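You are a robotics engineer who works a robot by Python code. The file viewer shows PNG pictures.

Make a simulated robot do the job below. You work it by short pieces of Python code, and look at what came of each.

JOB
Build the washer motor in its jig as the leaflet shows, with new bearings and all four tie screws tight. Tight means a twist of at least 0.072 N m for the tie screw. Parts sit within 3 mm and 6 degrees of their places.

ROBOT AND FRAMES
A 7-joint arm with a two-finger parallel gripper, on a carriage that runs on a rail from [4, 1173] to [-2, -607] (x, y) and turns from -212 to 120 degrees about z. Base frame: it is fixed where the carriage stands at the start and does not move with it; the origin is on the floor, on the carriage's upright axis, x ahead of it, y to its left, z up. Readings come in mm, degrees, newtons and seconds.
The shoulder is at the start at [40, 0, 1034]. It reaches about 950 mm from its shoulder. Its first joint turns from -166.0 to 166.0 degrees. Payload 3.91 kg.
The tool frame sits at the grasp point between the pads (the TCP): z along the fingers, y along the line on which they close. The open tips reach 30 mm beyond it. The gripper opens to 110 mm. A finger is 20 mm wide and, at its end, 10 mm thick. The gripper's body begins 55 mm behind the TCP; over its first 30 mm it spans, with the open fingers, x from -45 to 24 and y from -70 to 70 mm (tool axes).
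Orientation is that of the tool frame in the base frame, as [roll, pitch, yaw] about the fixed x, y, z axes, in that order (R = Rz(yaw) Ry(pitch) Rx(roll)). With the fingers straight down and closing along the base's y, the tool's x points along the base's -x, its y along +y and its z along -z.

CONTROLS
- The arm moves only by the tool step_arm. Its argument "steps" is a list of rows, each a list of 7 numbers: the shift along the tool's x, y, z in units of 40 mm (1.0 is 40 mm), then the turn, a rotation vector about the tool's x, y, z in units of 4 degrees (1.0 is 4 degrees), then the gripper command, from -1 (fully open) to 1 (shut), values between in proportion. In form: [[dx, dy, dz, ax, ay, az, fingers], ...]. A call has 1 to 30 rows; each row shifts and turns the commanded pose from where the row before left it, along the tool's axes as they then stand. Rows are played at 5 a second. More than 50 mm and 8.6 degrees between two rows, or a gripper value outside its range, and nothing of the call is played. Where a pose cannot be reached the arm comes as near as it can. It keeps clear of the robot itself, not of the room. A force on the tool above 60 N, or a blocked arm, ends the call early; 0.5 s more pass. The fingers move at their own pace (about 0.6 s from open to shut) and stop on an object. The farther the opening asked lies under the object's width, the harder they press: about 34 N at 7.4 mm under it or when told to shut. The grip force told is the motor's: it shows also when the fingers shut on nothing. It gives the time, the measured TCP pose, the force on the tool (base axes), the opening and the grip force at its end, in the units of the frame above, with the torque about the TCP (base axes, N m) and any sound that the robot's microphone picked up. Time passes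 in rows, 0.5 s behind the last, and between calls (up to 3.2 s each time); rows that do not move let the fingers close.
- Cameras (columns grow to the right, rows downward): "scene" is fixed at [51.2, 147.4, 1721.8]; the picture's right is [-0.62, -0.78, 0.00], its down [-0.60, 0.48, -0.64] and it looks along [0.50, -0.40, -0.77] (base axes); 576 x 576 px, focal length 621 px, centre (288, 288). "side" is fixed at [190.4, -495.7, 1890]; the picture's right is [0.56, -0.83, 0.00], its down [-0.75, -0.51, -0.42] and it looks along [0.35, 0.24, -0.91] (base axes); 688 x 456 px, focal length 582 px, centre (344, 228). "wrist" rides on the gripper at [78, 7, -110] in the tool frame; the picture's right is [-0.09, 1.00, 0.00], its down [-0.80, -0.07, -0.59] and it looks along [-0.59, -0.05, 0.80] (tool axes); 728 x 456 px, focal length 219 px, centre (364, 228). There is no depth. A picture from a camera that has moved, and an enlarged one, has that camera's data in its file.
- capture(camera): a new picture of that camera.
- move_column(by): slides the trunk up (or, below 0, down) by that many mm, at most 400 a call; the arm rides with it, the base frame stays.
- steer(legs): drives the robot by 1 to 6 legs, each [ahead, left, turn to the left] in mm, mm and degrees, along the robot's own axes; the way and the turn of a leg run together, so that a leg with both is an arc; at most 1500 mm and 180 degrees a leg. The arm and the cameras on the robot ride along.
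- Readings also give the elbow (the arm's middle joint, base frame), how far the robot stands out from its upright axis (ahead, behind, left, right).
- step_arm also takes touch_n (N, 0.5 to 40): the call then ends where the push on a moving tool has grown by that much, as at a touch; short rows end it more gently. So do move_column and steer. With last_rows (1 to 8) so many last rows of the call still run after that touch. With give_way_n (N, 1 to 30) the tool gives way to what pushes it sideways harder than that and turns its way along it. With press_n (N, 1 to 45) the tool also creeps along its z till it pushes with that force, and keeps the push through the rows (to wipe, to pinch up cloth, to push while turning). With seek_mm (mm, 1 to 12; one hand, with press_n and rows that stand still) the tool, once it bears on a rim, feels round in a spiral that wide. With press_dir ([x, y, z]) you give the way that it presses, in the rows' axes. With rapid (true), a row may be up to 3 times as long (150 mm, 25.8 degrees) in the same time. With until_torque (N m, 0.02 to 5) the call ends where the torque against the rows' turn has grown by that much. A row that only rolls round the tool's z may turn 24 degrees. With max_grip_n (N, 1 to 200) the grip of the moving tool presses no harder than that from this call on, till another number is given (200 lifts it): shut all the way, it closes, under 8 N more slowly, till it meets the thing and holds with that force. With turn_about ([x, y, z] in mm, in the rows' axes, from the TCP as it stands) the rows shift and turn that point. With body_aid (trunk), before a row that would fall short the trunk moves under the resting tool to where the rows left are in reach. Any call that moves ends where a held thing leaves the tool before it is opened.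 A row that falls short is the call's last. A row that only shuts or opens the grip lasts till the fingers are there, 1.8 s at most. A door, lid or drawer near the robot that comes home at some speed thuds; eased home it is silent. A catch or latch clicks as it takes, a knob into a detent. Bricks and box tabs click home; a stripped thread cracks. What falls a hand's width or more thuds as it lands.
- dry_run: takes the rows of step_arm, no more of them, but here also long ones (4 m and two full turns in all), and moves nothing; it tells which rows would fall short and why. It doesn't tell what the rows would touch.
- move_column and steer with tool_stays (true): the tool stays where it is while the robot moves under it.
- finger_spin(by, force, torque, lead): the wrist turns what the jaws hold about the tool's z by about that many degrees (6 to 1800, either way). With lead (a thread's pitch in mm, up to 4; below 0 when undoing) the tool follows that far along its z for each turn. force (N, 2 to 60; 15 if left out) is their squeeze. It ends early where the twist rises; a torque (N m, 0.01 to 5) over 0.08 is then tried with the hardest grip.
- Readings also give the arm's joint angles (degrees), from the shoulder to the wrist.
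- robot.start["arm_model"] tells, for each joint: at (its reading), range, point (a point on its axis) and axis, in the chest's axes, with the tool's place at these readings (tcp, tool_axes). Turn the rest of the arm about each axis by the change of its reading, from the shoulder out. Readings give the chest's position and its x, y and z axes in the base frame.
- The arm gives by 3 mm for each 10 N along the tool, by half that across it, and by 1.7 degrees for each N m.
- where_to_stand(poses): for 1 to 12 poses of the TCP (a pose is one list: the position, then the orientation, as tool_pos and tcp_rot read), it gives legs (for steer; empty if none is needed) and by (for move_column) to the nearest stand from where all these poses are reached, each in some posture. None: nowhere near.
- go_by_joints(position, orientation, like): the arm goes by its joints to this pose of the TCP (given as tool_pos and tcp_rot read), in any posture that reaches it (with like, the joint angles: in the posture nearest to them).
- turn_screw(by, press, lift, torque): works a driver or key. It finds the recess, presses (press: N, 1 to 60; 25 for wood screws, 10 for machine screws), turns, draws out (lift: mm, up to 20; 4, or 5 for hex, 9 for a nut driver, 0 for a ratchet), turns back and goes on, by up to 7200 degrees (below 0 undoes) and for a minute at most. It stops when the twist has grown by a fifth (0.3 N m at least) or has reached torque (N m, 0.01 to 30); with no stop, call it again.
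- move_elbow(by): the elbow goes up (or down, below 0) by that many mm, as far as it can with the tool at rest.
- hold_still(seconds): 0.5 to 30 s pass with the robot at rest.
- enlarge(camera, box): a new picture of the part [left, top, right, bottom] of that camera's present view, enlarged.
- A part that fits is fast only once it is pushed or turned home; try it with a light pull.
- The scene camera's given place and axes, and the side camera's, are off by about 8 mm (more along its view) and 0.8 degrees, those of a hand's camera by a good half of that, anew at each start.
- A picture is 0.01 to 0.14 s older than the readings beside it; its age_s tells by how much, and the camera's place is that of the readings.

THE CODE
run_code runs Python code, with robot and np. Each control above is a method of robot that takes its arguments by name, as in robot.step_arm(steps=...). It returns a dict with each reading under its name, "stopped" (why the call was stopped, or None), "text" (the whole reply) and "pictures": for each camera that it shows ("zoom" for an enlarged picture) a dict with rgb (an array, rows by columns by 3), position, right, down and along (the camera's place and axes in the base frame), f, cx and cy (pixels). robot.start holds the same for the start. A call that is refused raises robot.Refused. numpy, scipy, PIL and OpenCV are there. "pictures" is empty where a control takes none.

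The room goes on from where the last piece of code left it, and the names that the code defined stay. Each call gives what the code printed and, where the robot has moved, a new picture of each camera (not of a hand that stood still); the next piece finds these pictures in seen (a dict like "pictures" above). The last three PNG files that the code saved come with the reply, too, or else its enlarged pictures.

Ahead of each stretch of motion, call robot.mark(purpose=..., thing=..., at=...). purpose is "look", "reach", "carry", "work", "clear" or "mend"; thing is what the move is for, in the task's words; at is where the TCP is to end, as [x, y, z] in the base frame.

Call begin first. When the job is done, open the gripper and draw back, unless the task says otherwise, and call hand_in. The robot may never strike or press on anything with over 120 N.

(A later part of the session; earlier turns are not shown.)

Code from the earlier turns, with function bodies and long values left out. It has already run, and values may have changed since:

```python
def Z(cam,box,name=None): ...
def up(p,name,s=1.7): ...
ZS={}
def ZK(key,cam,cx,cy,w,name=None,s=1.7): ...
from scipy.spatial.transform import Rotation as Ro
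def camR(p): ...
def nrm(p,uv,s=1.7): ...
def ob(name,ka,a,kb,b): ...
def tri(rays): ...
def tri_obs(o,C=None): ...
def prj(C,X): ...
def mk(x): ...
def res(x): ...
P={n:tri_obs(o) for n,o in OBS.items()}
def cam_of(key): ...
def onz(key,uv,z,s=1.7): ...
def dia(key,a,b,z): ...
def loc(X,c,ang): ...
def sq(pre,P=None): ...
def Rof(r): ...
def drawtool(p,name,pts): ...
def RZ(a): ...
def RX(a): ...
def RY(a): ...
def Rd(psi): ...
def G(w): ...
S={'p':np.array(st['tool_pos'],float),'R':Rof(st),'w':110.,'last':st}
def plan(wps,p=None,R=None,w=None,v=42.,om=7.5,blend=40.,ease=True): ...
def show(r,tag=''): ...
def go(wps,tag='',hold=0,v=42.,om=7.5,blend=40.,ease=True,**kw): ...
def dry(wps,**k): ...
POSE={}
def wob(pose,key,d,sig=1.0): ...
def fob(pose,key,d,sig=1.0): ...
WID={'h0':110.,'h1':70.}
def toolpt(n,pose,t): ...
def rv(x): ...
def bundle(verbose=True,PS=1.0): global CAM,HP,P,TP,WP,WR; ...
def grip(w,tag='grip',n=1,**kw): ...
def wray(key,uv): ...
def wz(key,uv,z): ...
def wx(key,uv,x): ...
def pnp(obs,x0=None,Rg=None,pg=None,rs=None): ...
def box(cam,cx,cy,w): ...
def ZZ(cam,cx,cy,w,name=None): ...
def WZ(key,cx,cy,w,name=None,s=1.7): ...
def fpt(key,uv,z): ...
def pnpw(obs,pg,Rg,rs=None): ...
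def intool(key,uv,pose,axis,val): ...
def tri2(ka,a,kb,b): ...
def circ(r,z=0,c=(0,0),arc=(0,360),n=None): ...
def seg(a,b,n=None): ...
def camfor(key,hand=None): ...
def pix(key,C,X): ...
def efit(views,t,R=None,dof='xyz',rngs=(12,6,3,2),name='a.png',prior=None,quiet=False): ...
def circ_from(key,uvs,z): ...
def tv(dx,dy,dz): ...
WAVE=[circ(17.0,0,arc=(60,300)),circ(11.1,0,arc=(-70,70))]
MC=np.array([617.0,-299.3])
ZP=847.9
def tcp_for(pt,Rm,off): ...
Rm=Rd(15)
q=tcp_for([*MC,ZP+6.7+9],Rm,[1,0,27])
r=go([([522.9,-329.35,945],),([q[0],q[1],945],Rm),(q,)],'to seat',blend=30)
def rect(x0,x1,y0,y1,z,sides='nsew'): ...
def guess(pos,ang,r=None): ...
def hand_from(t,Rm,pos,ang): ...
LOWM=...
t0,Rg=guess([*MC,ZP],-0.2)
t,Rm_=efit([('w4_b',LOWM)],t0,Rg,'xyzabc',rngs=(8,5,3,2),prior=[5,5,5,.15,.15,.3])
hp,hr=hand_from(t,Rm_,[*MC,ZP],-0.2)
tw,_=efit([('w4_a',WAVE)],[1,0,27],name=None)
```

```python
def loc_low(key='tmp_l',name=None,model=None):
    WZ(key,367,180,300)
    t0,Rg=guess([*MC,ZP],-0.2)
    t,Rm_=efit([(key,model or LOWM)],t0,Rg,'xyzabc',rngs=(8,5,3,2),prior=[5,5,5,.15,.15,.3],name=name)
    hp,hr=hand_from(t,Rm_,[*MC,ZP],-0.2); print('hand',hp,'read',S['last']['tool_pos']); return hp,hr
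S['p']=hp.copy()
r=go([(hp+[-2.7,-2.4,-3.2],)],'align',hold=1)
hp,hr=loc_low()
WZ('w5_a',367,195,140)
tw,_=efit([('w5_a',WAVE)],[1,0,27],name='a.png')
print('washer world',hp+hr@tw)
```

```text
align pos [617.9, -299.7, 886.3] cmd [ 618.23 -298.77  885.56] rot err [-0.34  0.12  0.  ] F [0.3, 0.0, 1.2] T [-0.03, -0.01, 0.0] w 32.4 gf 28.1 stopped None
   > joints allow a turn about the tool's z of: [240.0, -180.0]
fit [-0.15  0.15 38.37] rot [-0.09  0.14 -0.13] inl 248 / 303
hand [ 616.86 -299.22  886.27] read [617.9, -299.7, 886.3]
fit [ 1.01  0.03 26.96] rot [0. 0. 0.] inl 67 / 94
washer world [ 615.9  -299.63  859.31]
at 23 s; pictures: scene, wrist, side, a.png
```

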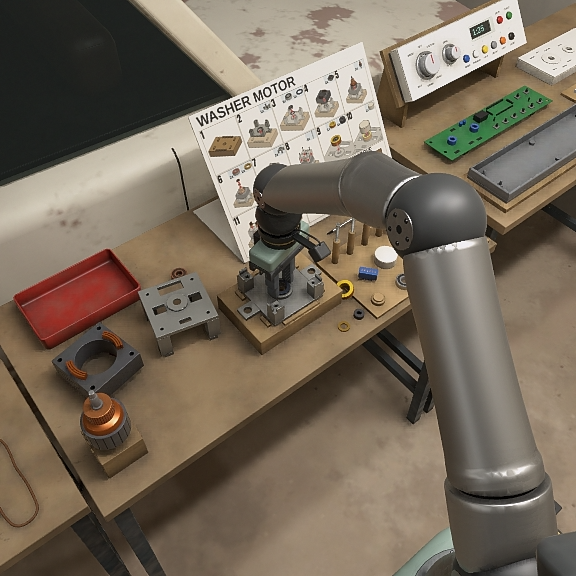

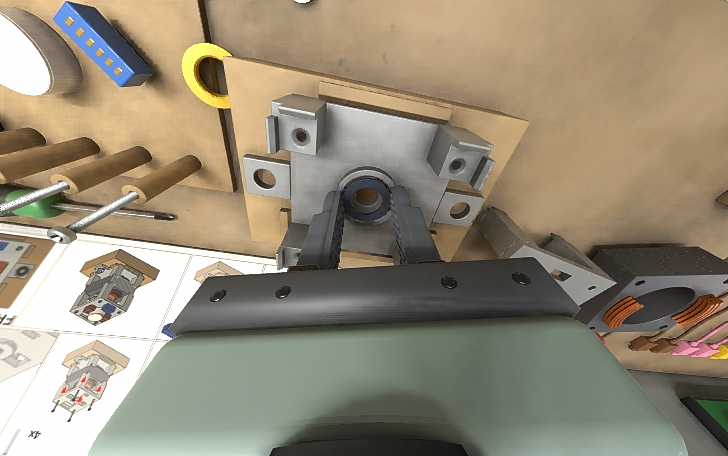

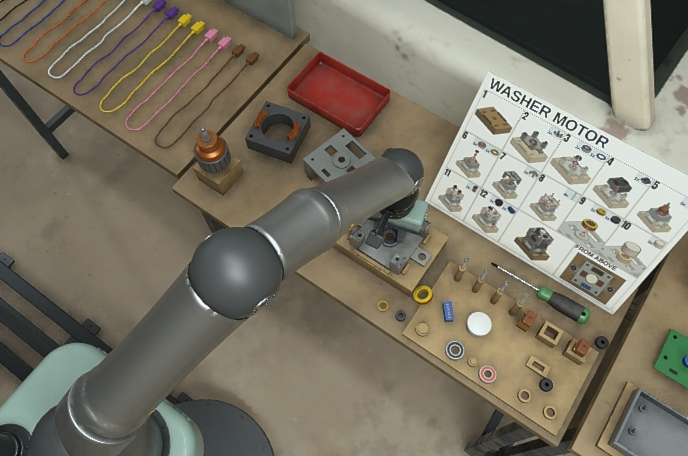

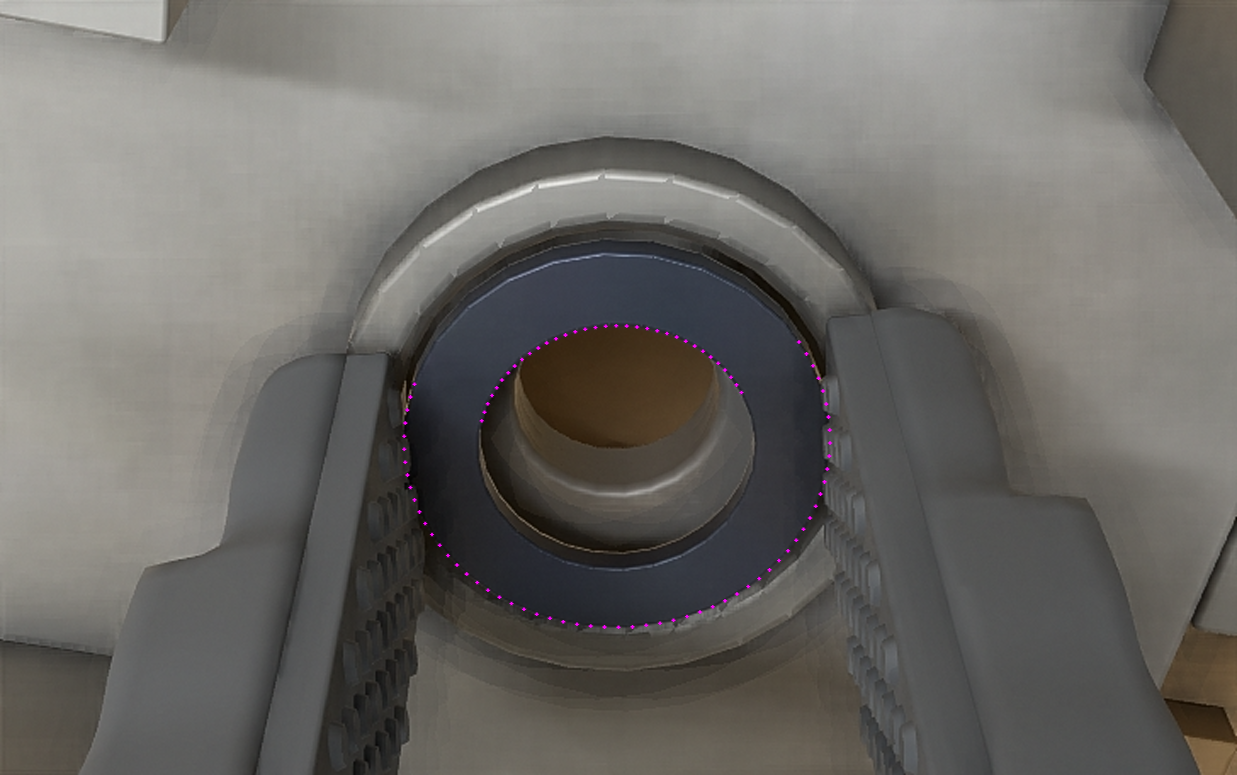

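```python
S['p']=hp.copy()
r=go([(hp+[0.8,0.25,-1.3],)],'align',hold=1)
hp,hr=loc_low()
print('washer world',hp+hr@tw)
```

```text
align pos [617.1, -300.2, 885.2] cmd [ 617.66 -298.97  884.97] rot err [-0.34  0.12  0.  ] F [0.1, 0.3, 0.0] T [0.0, 0.0, 0.0] w 32.4 gf 28.3 stopped None
   > joints allow a turn about the tool's z of: [240.0, -180.0]
fit [-0.05  0.78 37.85] rot [-0.14  0.15 -0.11] inl 237 / 303
hand [ 617.11 -299.78  885.76] read [617.1, -300.2, 885.2]
washer world [ 616.16 -300.21  858.8 ]
at 23 s; pictures: scene, wrist, side, 099_zoom.png
```

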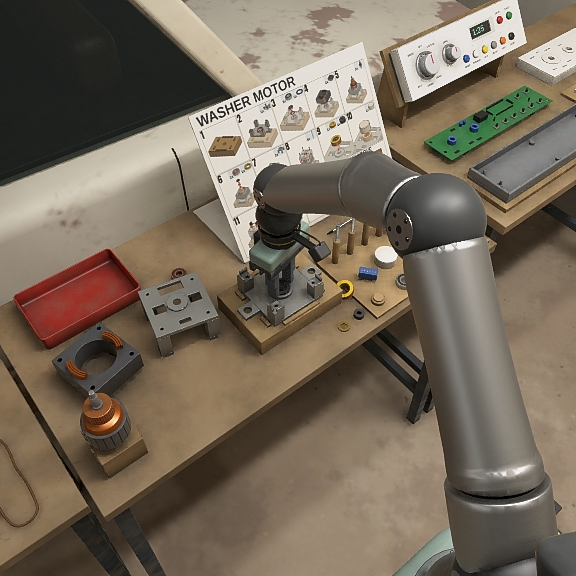

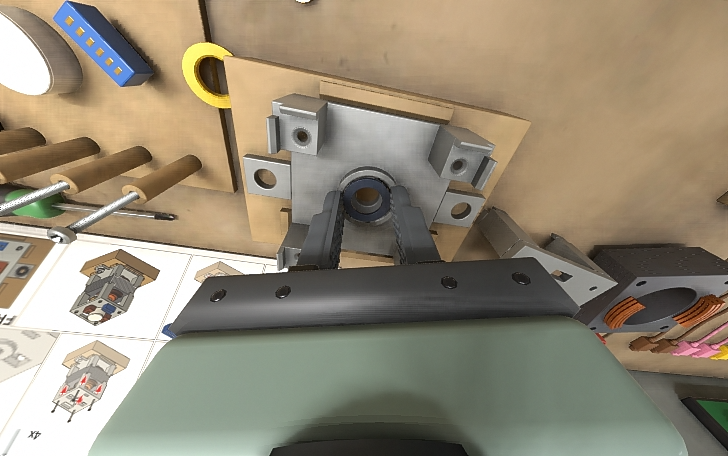

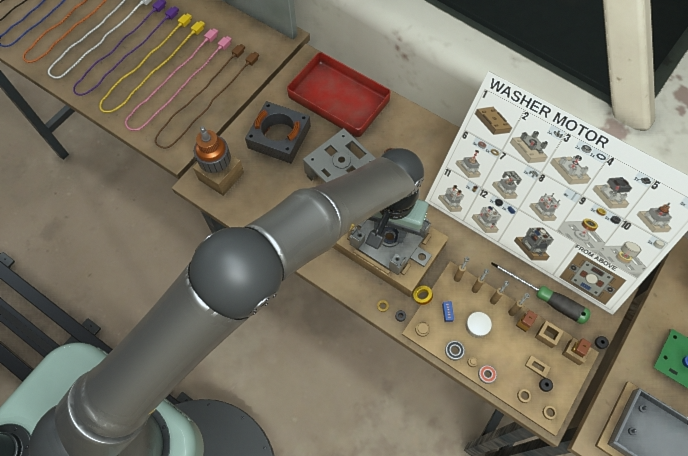

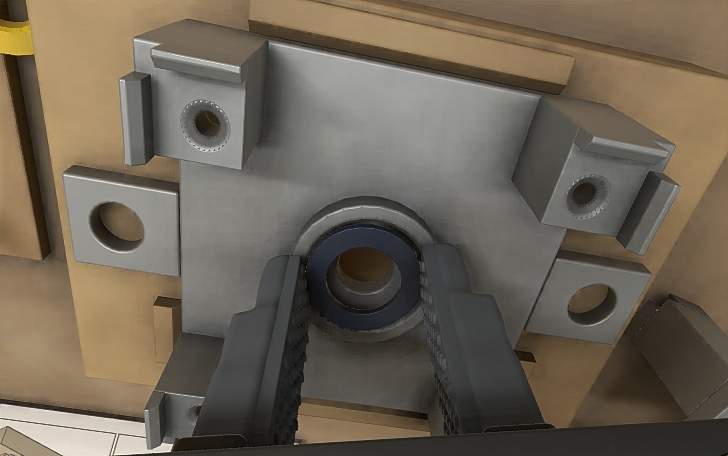

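```python
S['p']=hp.copy()
r=go([(hp+[0.85,0.9,-0.8],)],'align',hold=2)
hp,hr=loc_low()
print('washer world',hp+hr@tw)
```

```text
align pos [618.0, -299.9, 885.9] cmd [ 617.96 -298.88  884.96] rot err [-0.34  0.12  0.  ] F [0.6, -0.9, -0.2] T [-0.03, 0.02, 0.02] w 32.4 gf 28.2 stopped None
   > mean force: [0.24, 0.25, -0.36]
   > joints allow a turn about the tool's z of: [240.0, -180.0]
fit [ 0.87  0.52 37.61] rot [-0.11  0.02 -0.11] inl 262 / 303
hand [ 618.02 -299.29  885.51] read [618.0, -299.9, 885.9]
washer world [ 617.   -299.72  858.55]
at 24 s; pictures: scene, wrist, side, 102_zoom.png
```

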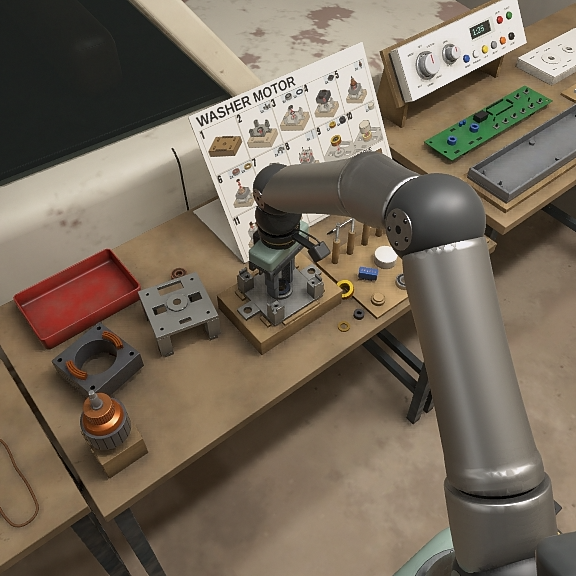

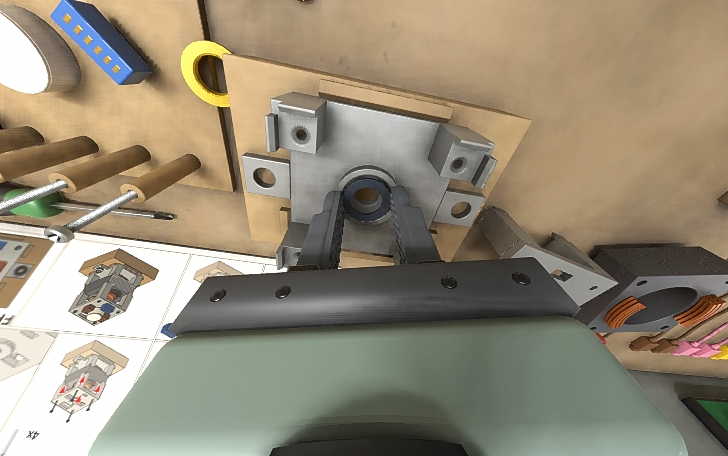

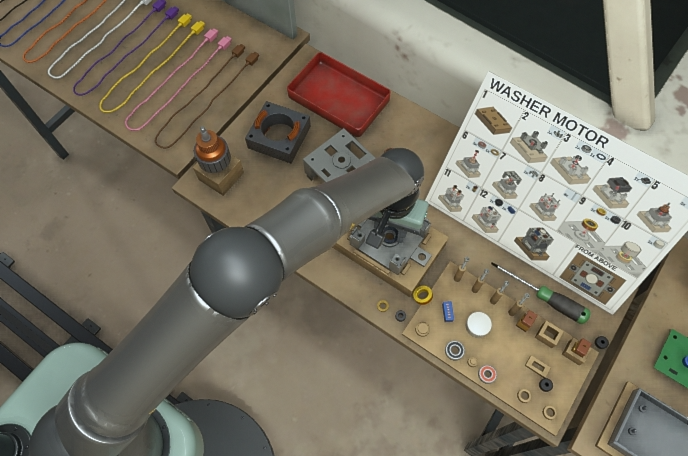

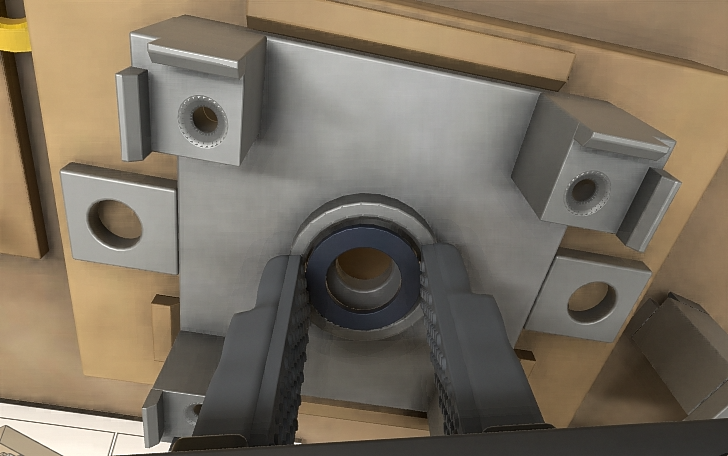

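```python
S['p']=hp.copy()
robot.mark(purpose='clear',thing='wave washer',at=[618,-299.3,885.5])
r=grip(42,'open')
WZ('w6_a',367,195,140,'a.png')
print(P['brgK'],P['brgO'],P['peg2'],P['cap'],P['bdD'])
```

```text
open pos [618.0, -300.0, 885.9] cmd [ 618.02 -299.29  885.51] rot err [-0.34  0.12  0.  ] F [0.0, -0.2, -0.2] T [-0.02, 0.0, 0.0] w 42.2 gf 0.0 stopped None
   > mean force: [-0.4, -0.07, -0.17]
   > joints allow a turn about the tool's z of: [240.0, -180.0]
[ 504.91 -516.56  820.64] [ 501.5  -587.18  818.79] [ 506.   -554.18  820.18] [ 570.61 -528.8   829.73] [ 478.98 -419.27  807.85]
at 24 s; pictures: scene, wrist, side, a.png
```

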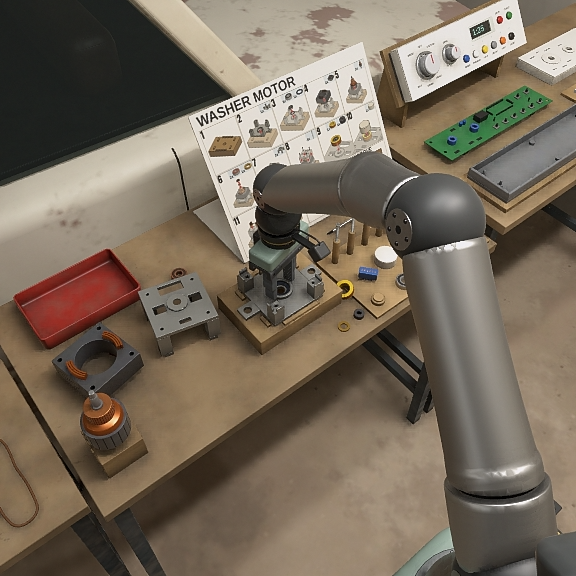

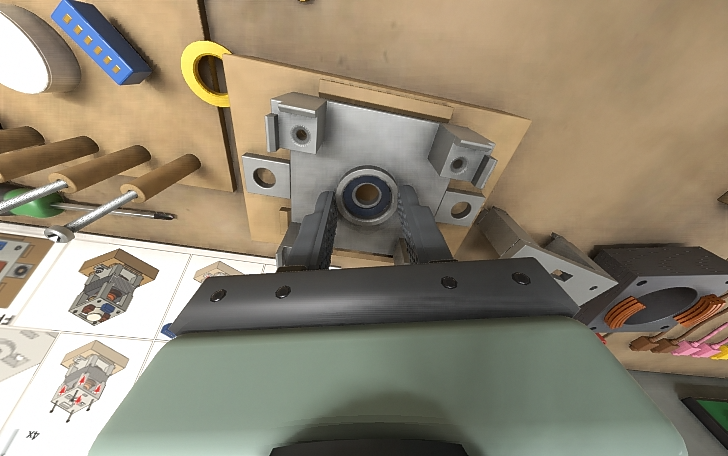

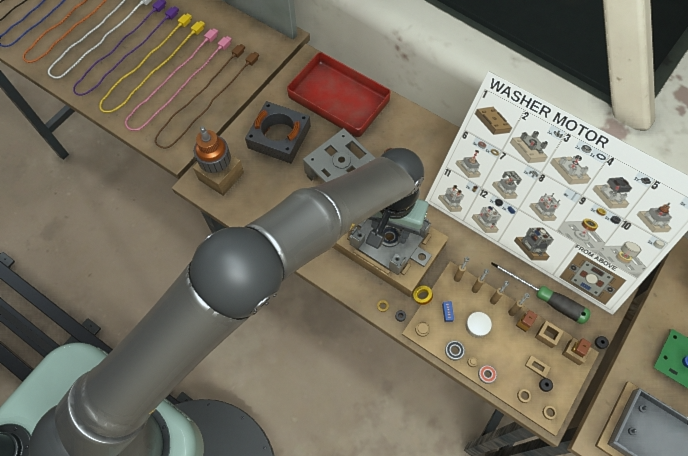

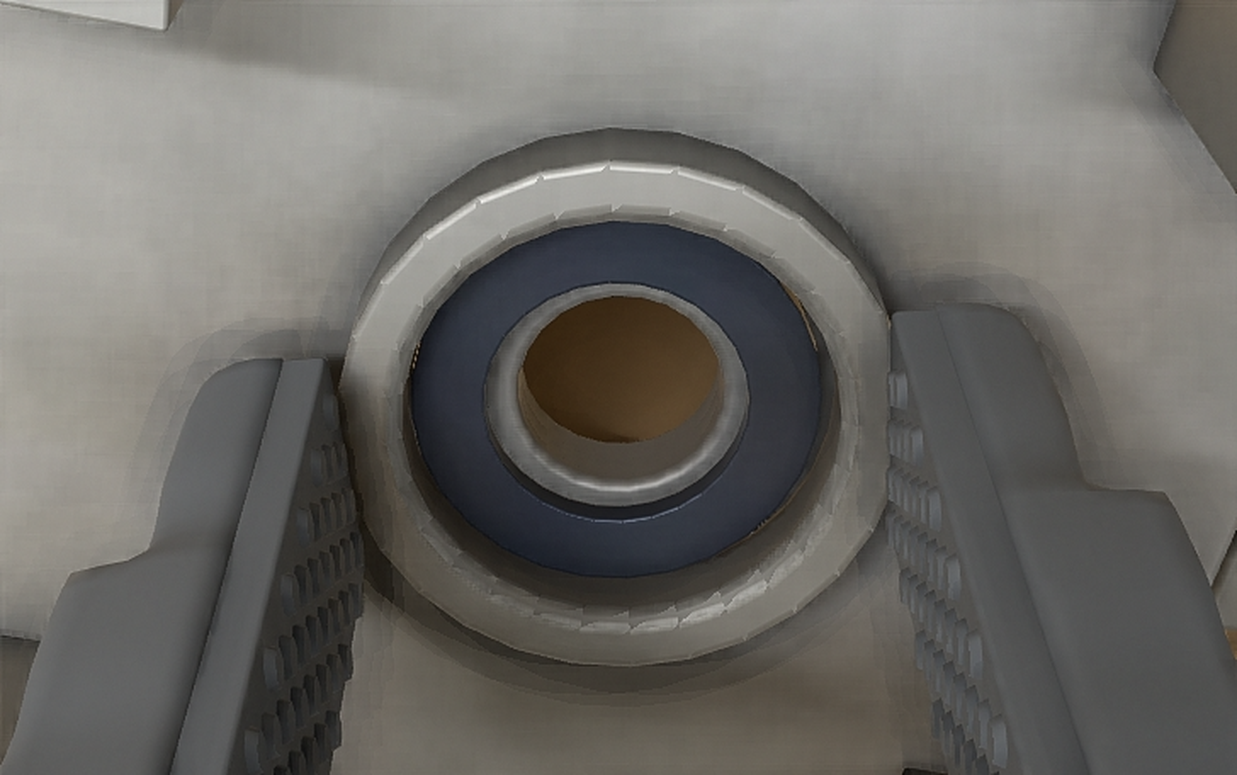

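```python
t,_=efit([('w6_a',[circ(11.1,0,arc=(-70,70)),circ(17,0,arc=(120,240))])],[0.9,0.5,35],name=None); print('washer in seat',hp+hr@t)
robot.mark(purpose='reach',thing='new bearing (black seal)',at=[504.9,-516.6,845])
r=go([([618,-299.3,945],),([504.9,-516.6,925],Rd(40),44),([504.9,-516.6,857],)],'to brg',blend=35,hold=1)
WZ('k1_a',367,195,140)
BK=[circ(17.2,0,arc=(80,280)),circ(14.8,0),circ(10.4,0),circ(8.0,0,arc=(-70,70))]
t0,Rg=guess([504.9,-516.6,820.3],0)
up(ZS['k1_a'],'a.png'); print(t0)
```

```text
fit [ 0.9   0.11 34.61] rot [0. 0. 0.] inl 61 / 64
washer in seat [ 617.07 -299.69  850.9 ]
to brg pos [506.9, -517.1, 856.7] cmd [ 504.9 -516.6  857. ] rot err [-0.14  0.01  0.  ] F [0.4, -1.0, -0.9] T [0.01, 0.02, 0.01] w 43.6 gf 0.1 stopped None
   > joints allow a turn about the tool's z of: [290.0, -130.0]
[ 1.15  1.73 36.4 ]
at 27 s; pictures: scene, wrist, side, a.png
```

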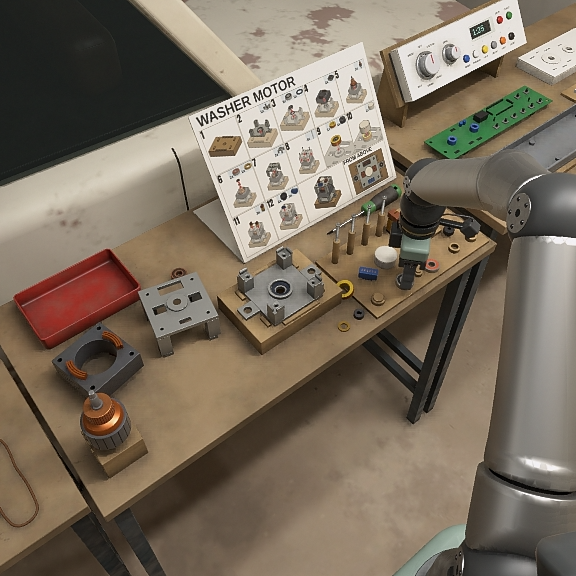

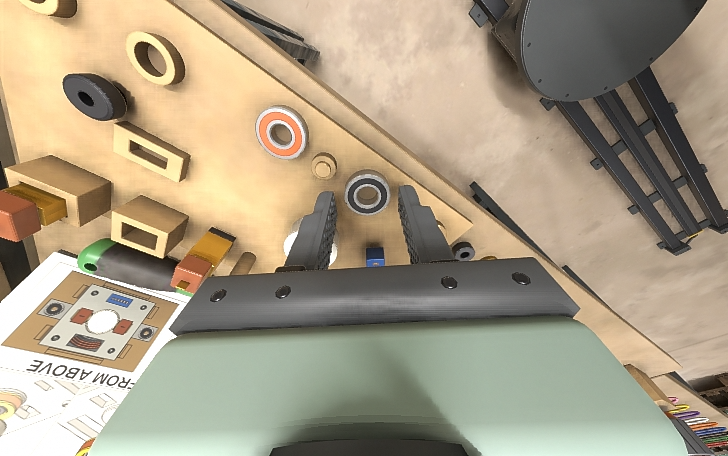

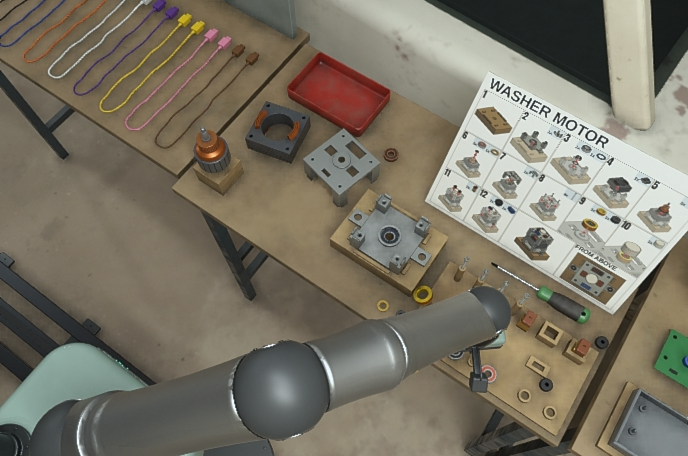

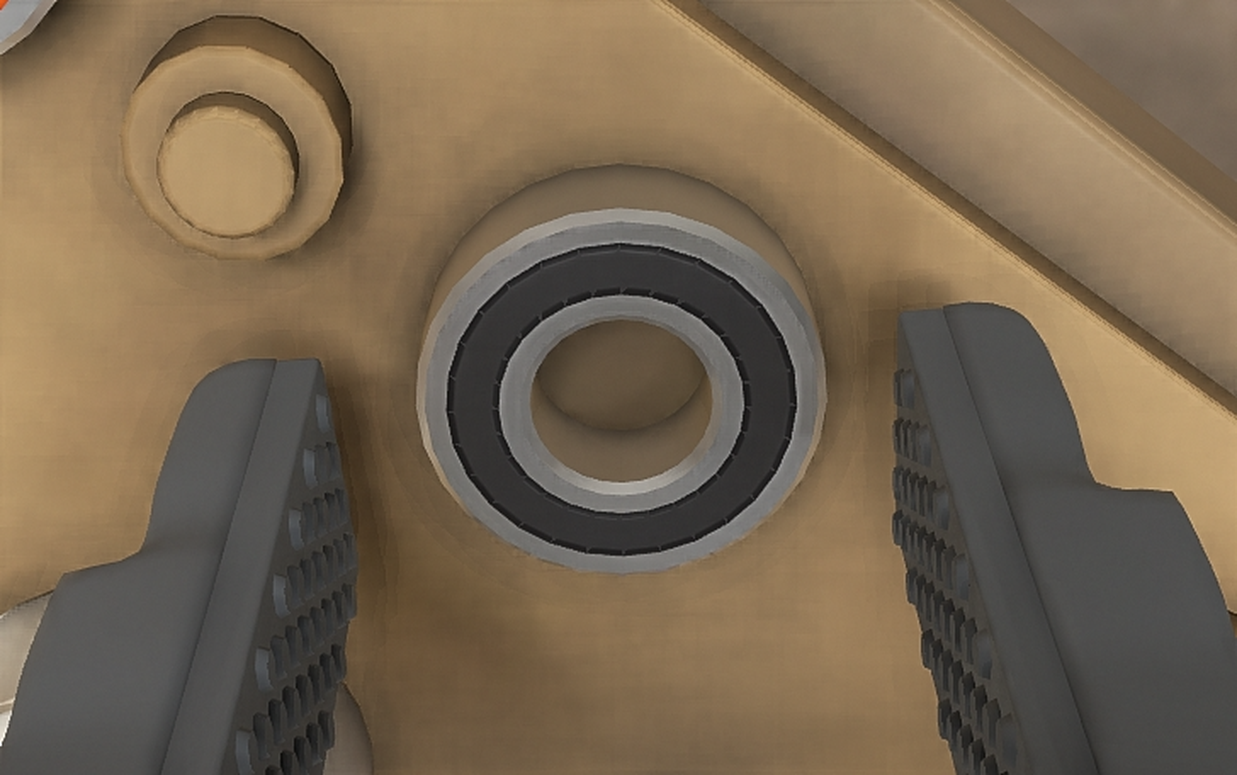

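```python
POSE['k1']=S['last']; WID['k1']=43.6
WZ('k1_b',170,110,340,'a.png')
WZ('k1_c',125,230,250,'b.png')
ZK('sc_k1','scene',420,250,96,'c.png')
```

```text
at 27 s; pictures: a.png, b.png, c.png
```

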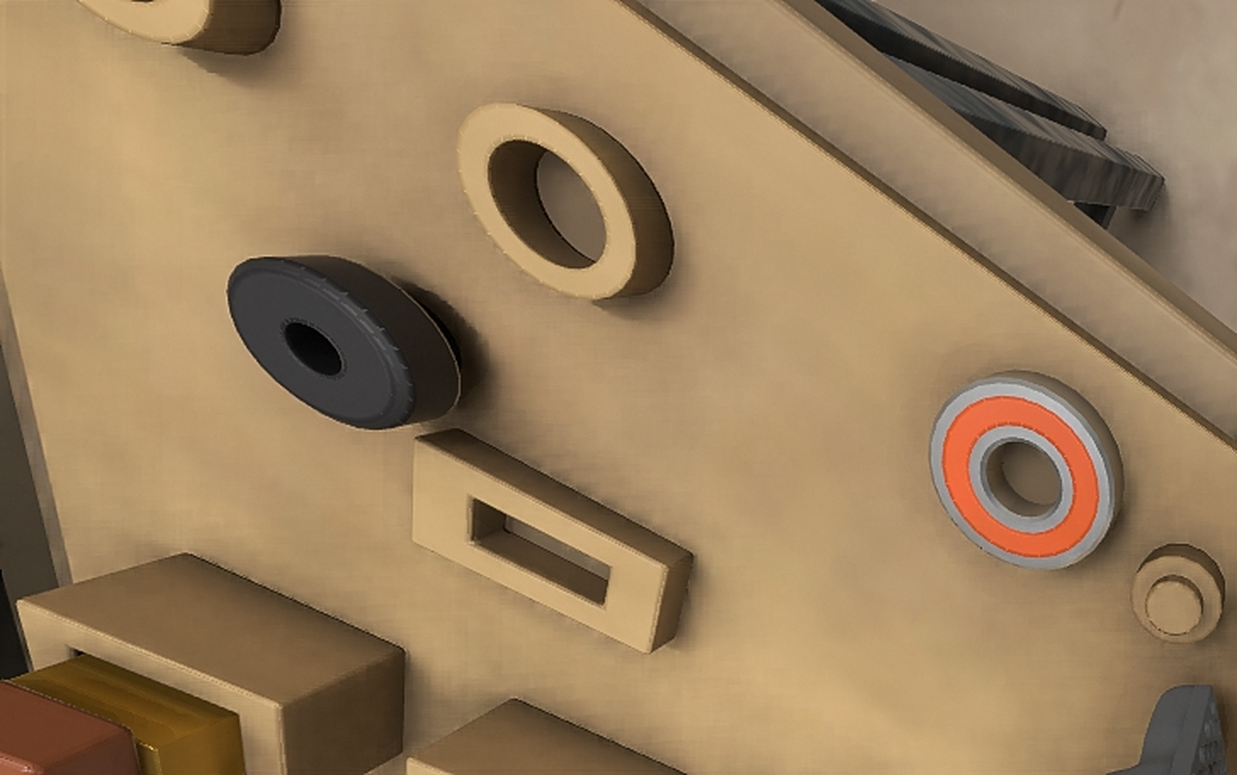

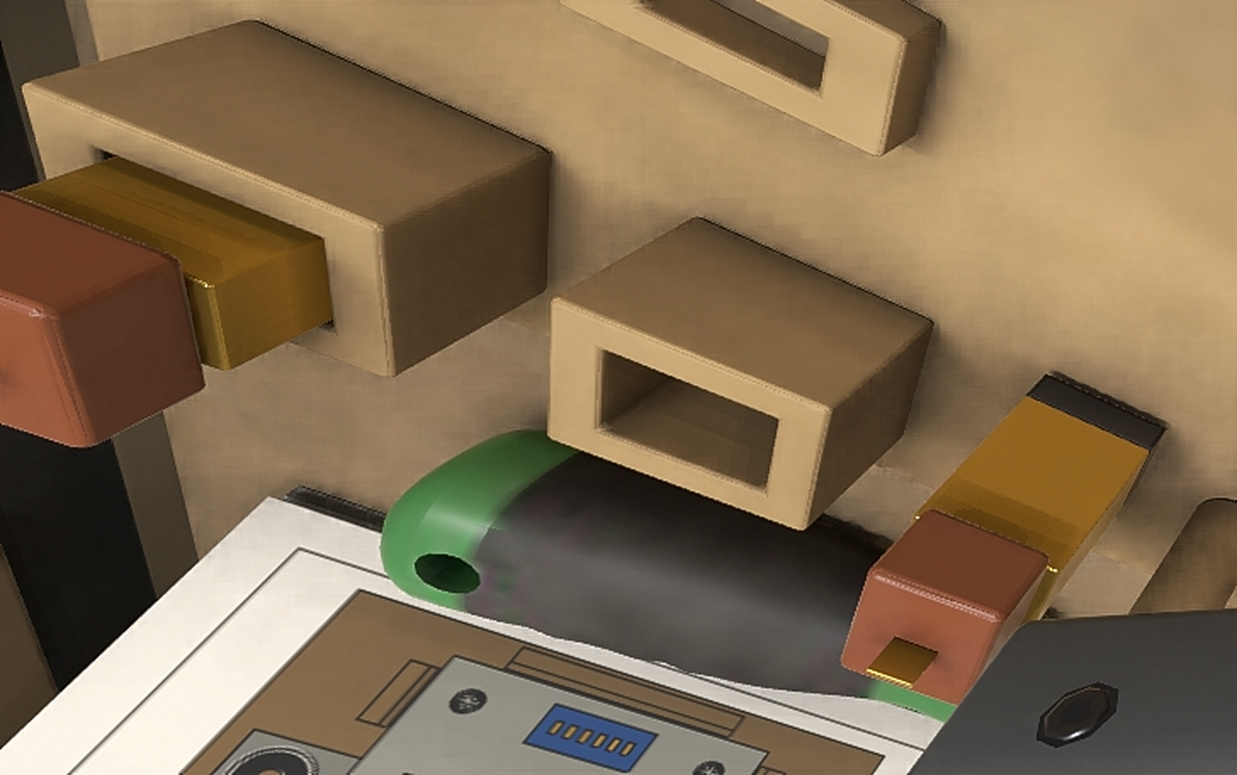

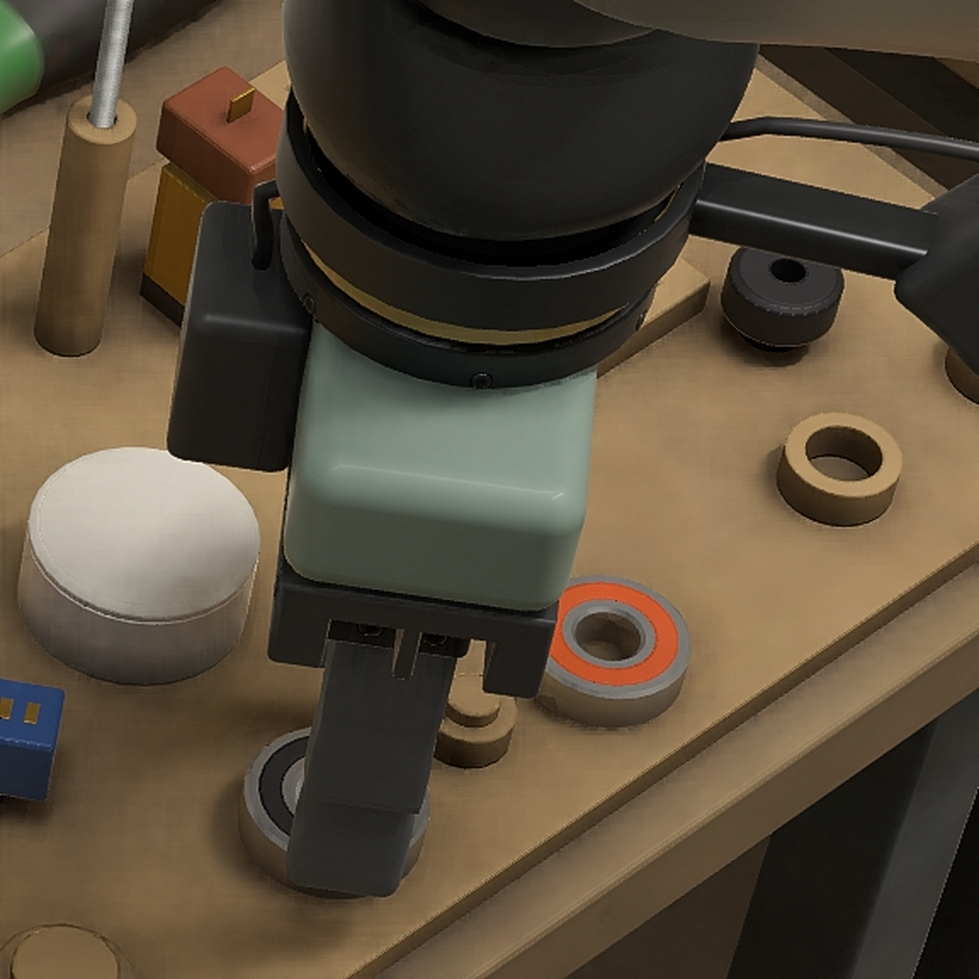

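```python
wob('k1','k1_b',{'rh1':(547,205),'rub1':(314,348),'brgO':(1021,478)},1.5)
wob('k1','k1_c',{'dhole':(447,574)},4)
wob('k1','k1_a',{'brgK':(622,408),'peg2':(226,173)},3)
bundle()
for n in('brgK','brgO','rub1','rub2','cap','scr1','scr2','scr3','scr4','mag','brass','jigH','rotT'): print(n,P[n])
zk=(HP['k1'][1].T@(P['brgK']-HP['k1'][0]))[2]; print(zk)
for uvs in([(447,400),(620,243),(797,400),(622,555)],[(499,405),(622,295),(745,405),(622,512)],[(428,400),(620,222),(816,400),(622,573)]): print(circ_from('k1_a',uvs,zk))
```

```text
cost 74.06746427190009 n 482 cams [-7.71 -5.57  8.69 -0.04 -0.11 -0.09  0.75  2.47 -6.39  0.25  0.16  0.51] wrist [-0.32 -3.54  1.28 -0.   -0.11 -0.28] tool [ 24.36 -65.71  25.25  46.09   9.85  30.     1.69]
h0 [ 0.81  0.1   0.86  0.01 -0.15  0.01] [ 150.71 -412.1  1119.76]
h1 [ 1.18 -0.23  0.03  0.01  0.06 -0.03] [557.18 -93.73 897.93]
h2 [-0.44  0.83 -0.32 -0.05  0.05  0.03] [552.56 -96.07 842.88]
j1 [-0.18 -0.6  -1.54  0.11  0.01  0.1 ] [ 617.52 -300.7   888.76]
k1 [-1.21  0.    0.73 -0.06 -0.05 -0.06] [ 505.69 -517.1   857.43]
  out ('wrist', 'h1', 'T:padRf') [-1.4   3.61]
  out ('scene', 'h1', 'T:padRn') [ 3.84 -1.38]
  out ('side', 'h1', 'T:padRn') [3.42 1.89]
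brgK [ 505.81 -516.45  820.13]
brgO [ 502.36 -587.09  818.15]
rub1 [ 543.17 -681.36  826.12]
rub2 [ 673.64 -732.39  819.33]
cap [ 571.4  -528.59  829.22]
scr1 [ 632.44 -449.04  912.62]
scr2 [ 632.39 -489.23  912.73]
scr3 [ 632.08 -529.28  912.71]
scr4 [ 632.2  -569.5   912.53]
mag [ 507.39 -398.48  810.37]
brass [ 505.41 -359.53  804.6 ]
jigH [ 617.97 -298.87  840.28]
rotT [550.95  82.54 980.19]
37.29935018862346
(array([-0.55,  0.49, 37.3 ]), np.float64(14.821928483335624))
(array([-0.56,  0.49, 37.3 ]), np.float64(10.375808670332598))
(array([-0.62,  0.49, 37.3 ]), np.float64(16.55105906312774))
at 27 s; pictures: none, as the robot has not moved
```

```python
ZK('sc_low3','scene',283,290,110); ZK('sd_low3','side',392,232,130)
LOWF=[circ(7.55,0,(0,74.4)),circ(7.55,0,(0,-74.4))]+[circ(5.2,30.65,(sx*42.15,sy*42.15)) for sx in(1,-1) for sy in(1,-1)]+[seg((13.8,58,0),(13.8,88,0)),seg((13.8,-58,0),(13.8,-88,0))]
t,Rm_=efit([('sc_low3',LOWF),('sd_low3',LOWF)],[617.5,-299.15,847.55],RZ(-0.2),'xyzc',rngs=(4,3,2),name=None)
MC=t[:2].copy();ZP=t[2];MA=-0.2+np.degrees(Ro.from_matrix(Rm_@RZ(0.2)).as_rotvec())[2]; print(MC,ZP,MA)
BK=[circ(14.82,0),circ(10.38,0)]
S['p']=HP['k1'][0].copy()
def down_grip(d,wopen,wshut,v=12,**kw):
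    rows,(p_,R_,w_)=plan([(tv(*d),None,wopen)],v=v,ease=False)
    rows+=[[0,0,0,0,0,0,G(wopen)],[0,0,0,0,0,0,G(wshut)]]
    r=robot.step_arm(steps=rows,**kw); S.update(p=p_,R=R_,w=float(wshut)); show(r,'grip'); return r
r=down_grip((-0.55,0.49,13.8),43,24)
WZ('k2_a',367,205,130)
tk,Rk=efit([('k2_a',BK)],[0,0,23.5])
```

```text
fit [ 617.   -299.2   848.33] rot [0.   0.   0.03] inl 385 / 648
[ 617.  -299.2] 848.3305634086935 -0.17274066412247666
grip pos [506.2, -517.2, 844.4] cmd [ 505.8  -516.37  843.63] rot err [-0.14  0.01  0.  ] F [-0.5, 0.1, 0.3] T [0.03, 0.01, -0.01] w 34.0 gf 31.5 stopped None
   > mean force: [-0.13, 0.0, 0.23]
   > joints allow a turn about the tool's z of: [290.0, -130.0]
fit [-0.35  0.08 22.38] rot [0. 0. 0.] inl 173 / 173
at 28 s; pictures: scene, wrist, side, a.png
```

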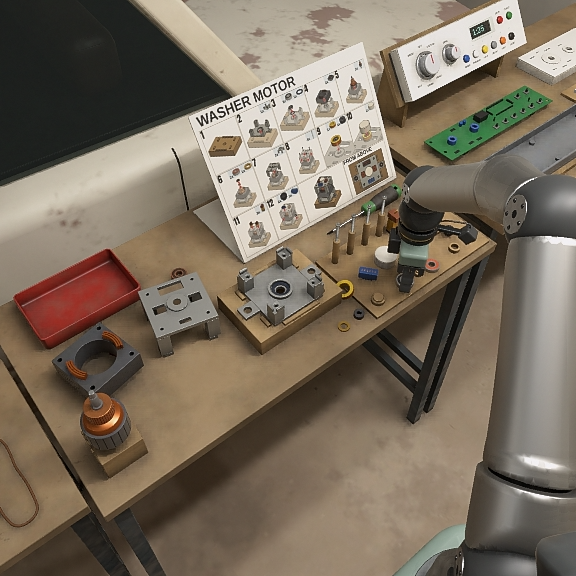

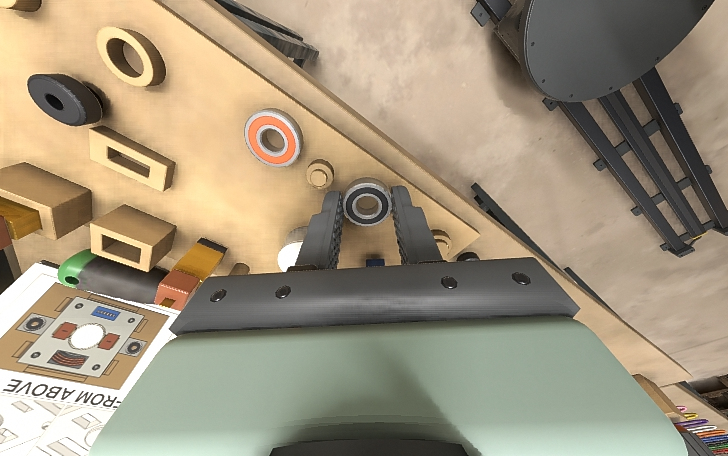

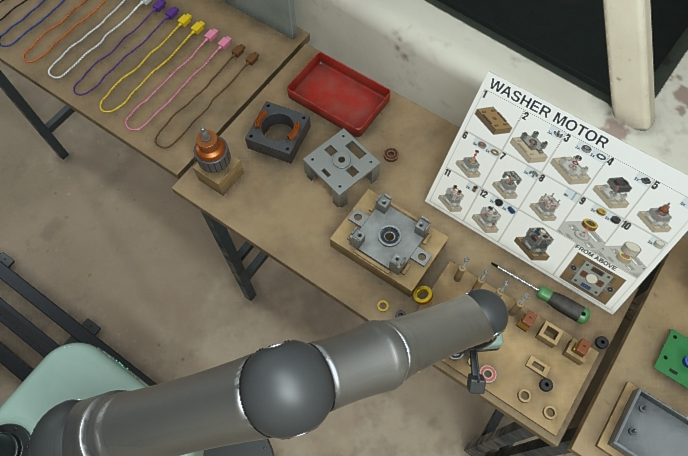

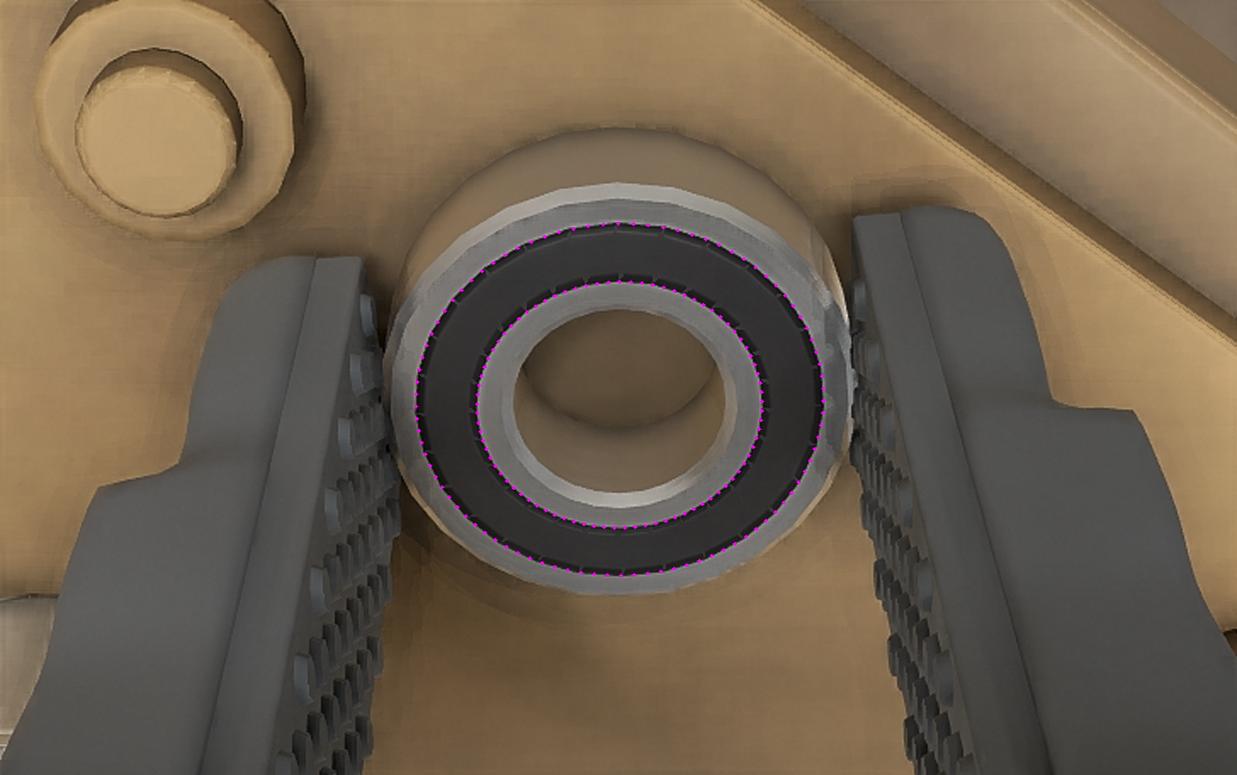

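```python
MC=np.array([617.2,-299.2]);ZP=847.9
S['p']=P['brgK']-S['R']@tk
robot.mark(purpose='carry',thing='new bearing (black seal)',at=[617,-299.2,884.5])
Rm=Rd(12.5); q=tcp_for([*MC,ZP+6.7+11+4],Rm,tk)
r=go([([S['p'][0],S['p'][1],925],),([q[0],q[1],950],Rm),(q,)],'to seat',blend=35,hold=1)
hp,hr=loc_low()
WZ('k3_a',367,195,140)
tk,Rk=efit([('k3_a',BK)],tk,dof='xyzab',prior=[9,9,9,2,2,2])
print('brg',hp+hr@tk)
```

```text
to seat pos [616.7, -300.3, 891.0] cmd [ 616.88 -299.36  891.98] rot err [-0.2  -0.04  0.2 ] F [0.0, 0.4, -0.5] T [-0.01, -0.02, -0.01] w 34.0 gf 32.0 stopped None
   > joints allow a turn about the tool's z of: [230.0, -180.0]
fit [-1.01 -0.22 42.99] rot [-0.16  0.14 -0.13] inl 244 / 303
hand [ 616.   -298.96  890.88] read [616.7, -300.3, 891.0]
fit [-0.36  0.08 22.41] rot [-0.13 -0.06 -0.  ] inl 179 / 173
brg [ 616.43 -298.93  868.48]
at 31 s; pictures: scene, wrist, side, a.png
```

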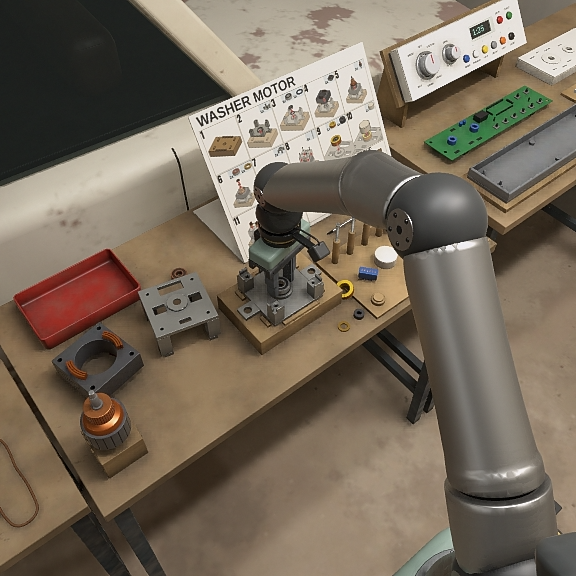

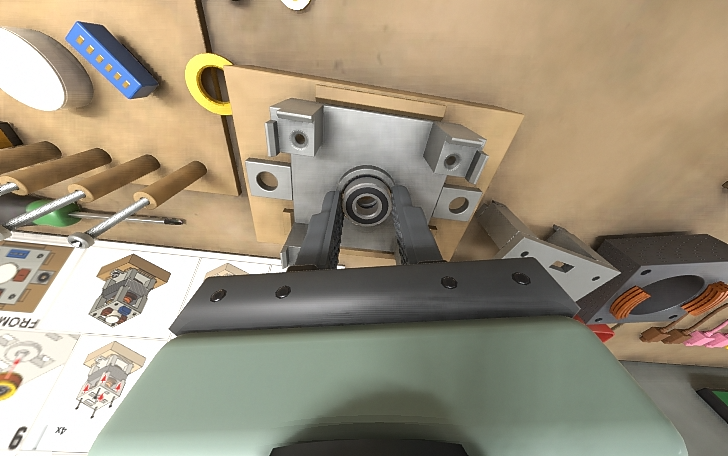

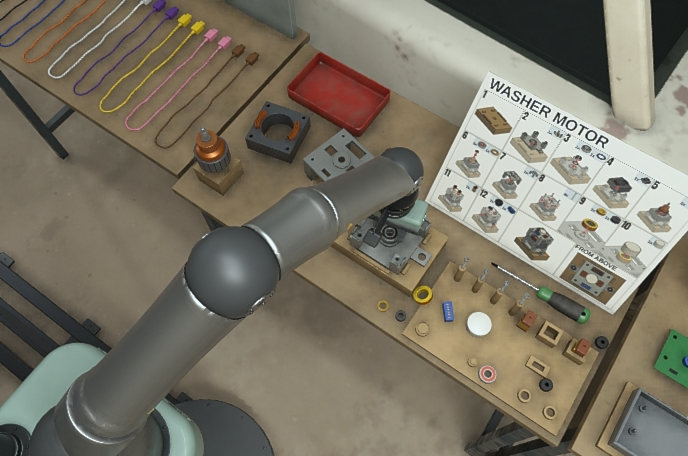

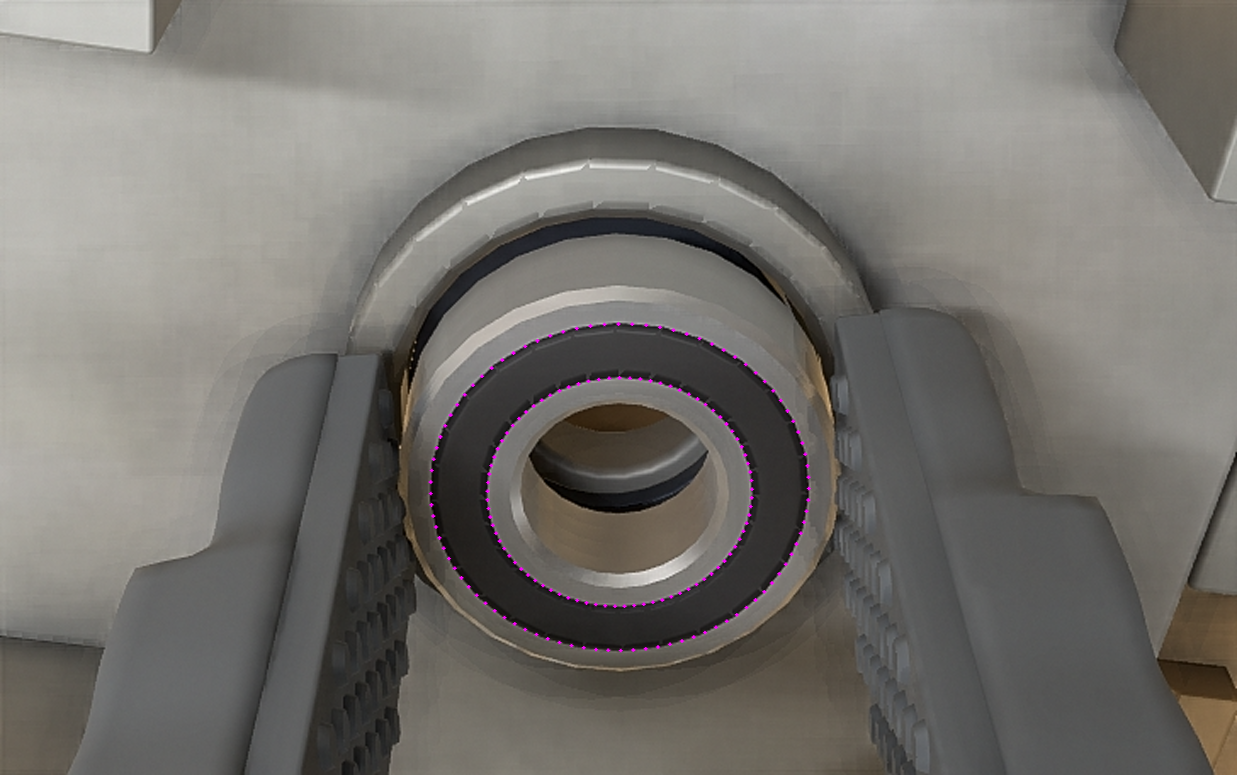

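```python
S['p']=hp.copy()
robot.mark(purpose='work',thing='new bearing (black seal)',at=[616.8,-299.2,884.5])
r=go([(hp+[0.7,-0.25,-2],),(hp+[0.7,-0.25,-11],)],'insert',v=2,blend=1,ease=False,touch_n=10)
hp,hr=loc_low()
WZ('k4_a',367,195,140)
tk,Rk=efit([('k4_a',BK)],tk,dof='xyzab',prior=[9,9,9,2,2,2])
print('brg',hp+hr@tk)
```

```text
insert pos [616.9, -299.4, 884.3] cmd [ 616.7  -299.21  879.88] rot err [-0.1  -0.02  0.2 ] F [-1.0, -0.7, 9.4] T [0.12, 0.09, -0.01] w 34.0 gf 31.8 stopped None
   > joints allow a turn about the tool's z of: [230.0, -180.0]
fit [-0.64  0.28 37.16] rot [-0.13  0.21 -0.08] inl 244 / 303
hand [ 616.47 -299.5   885.06] read [616.9, -299.4, 884.3]
fit [-0.38  0.08 22.43] rot [-0.13 -0.04 -0.  ] inl 179 / 173
brg [ 616.93 -299.41  862.63]
at 32 s; pictures: scene, wrist, side, a.png
```

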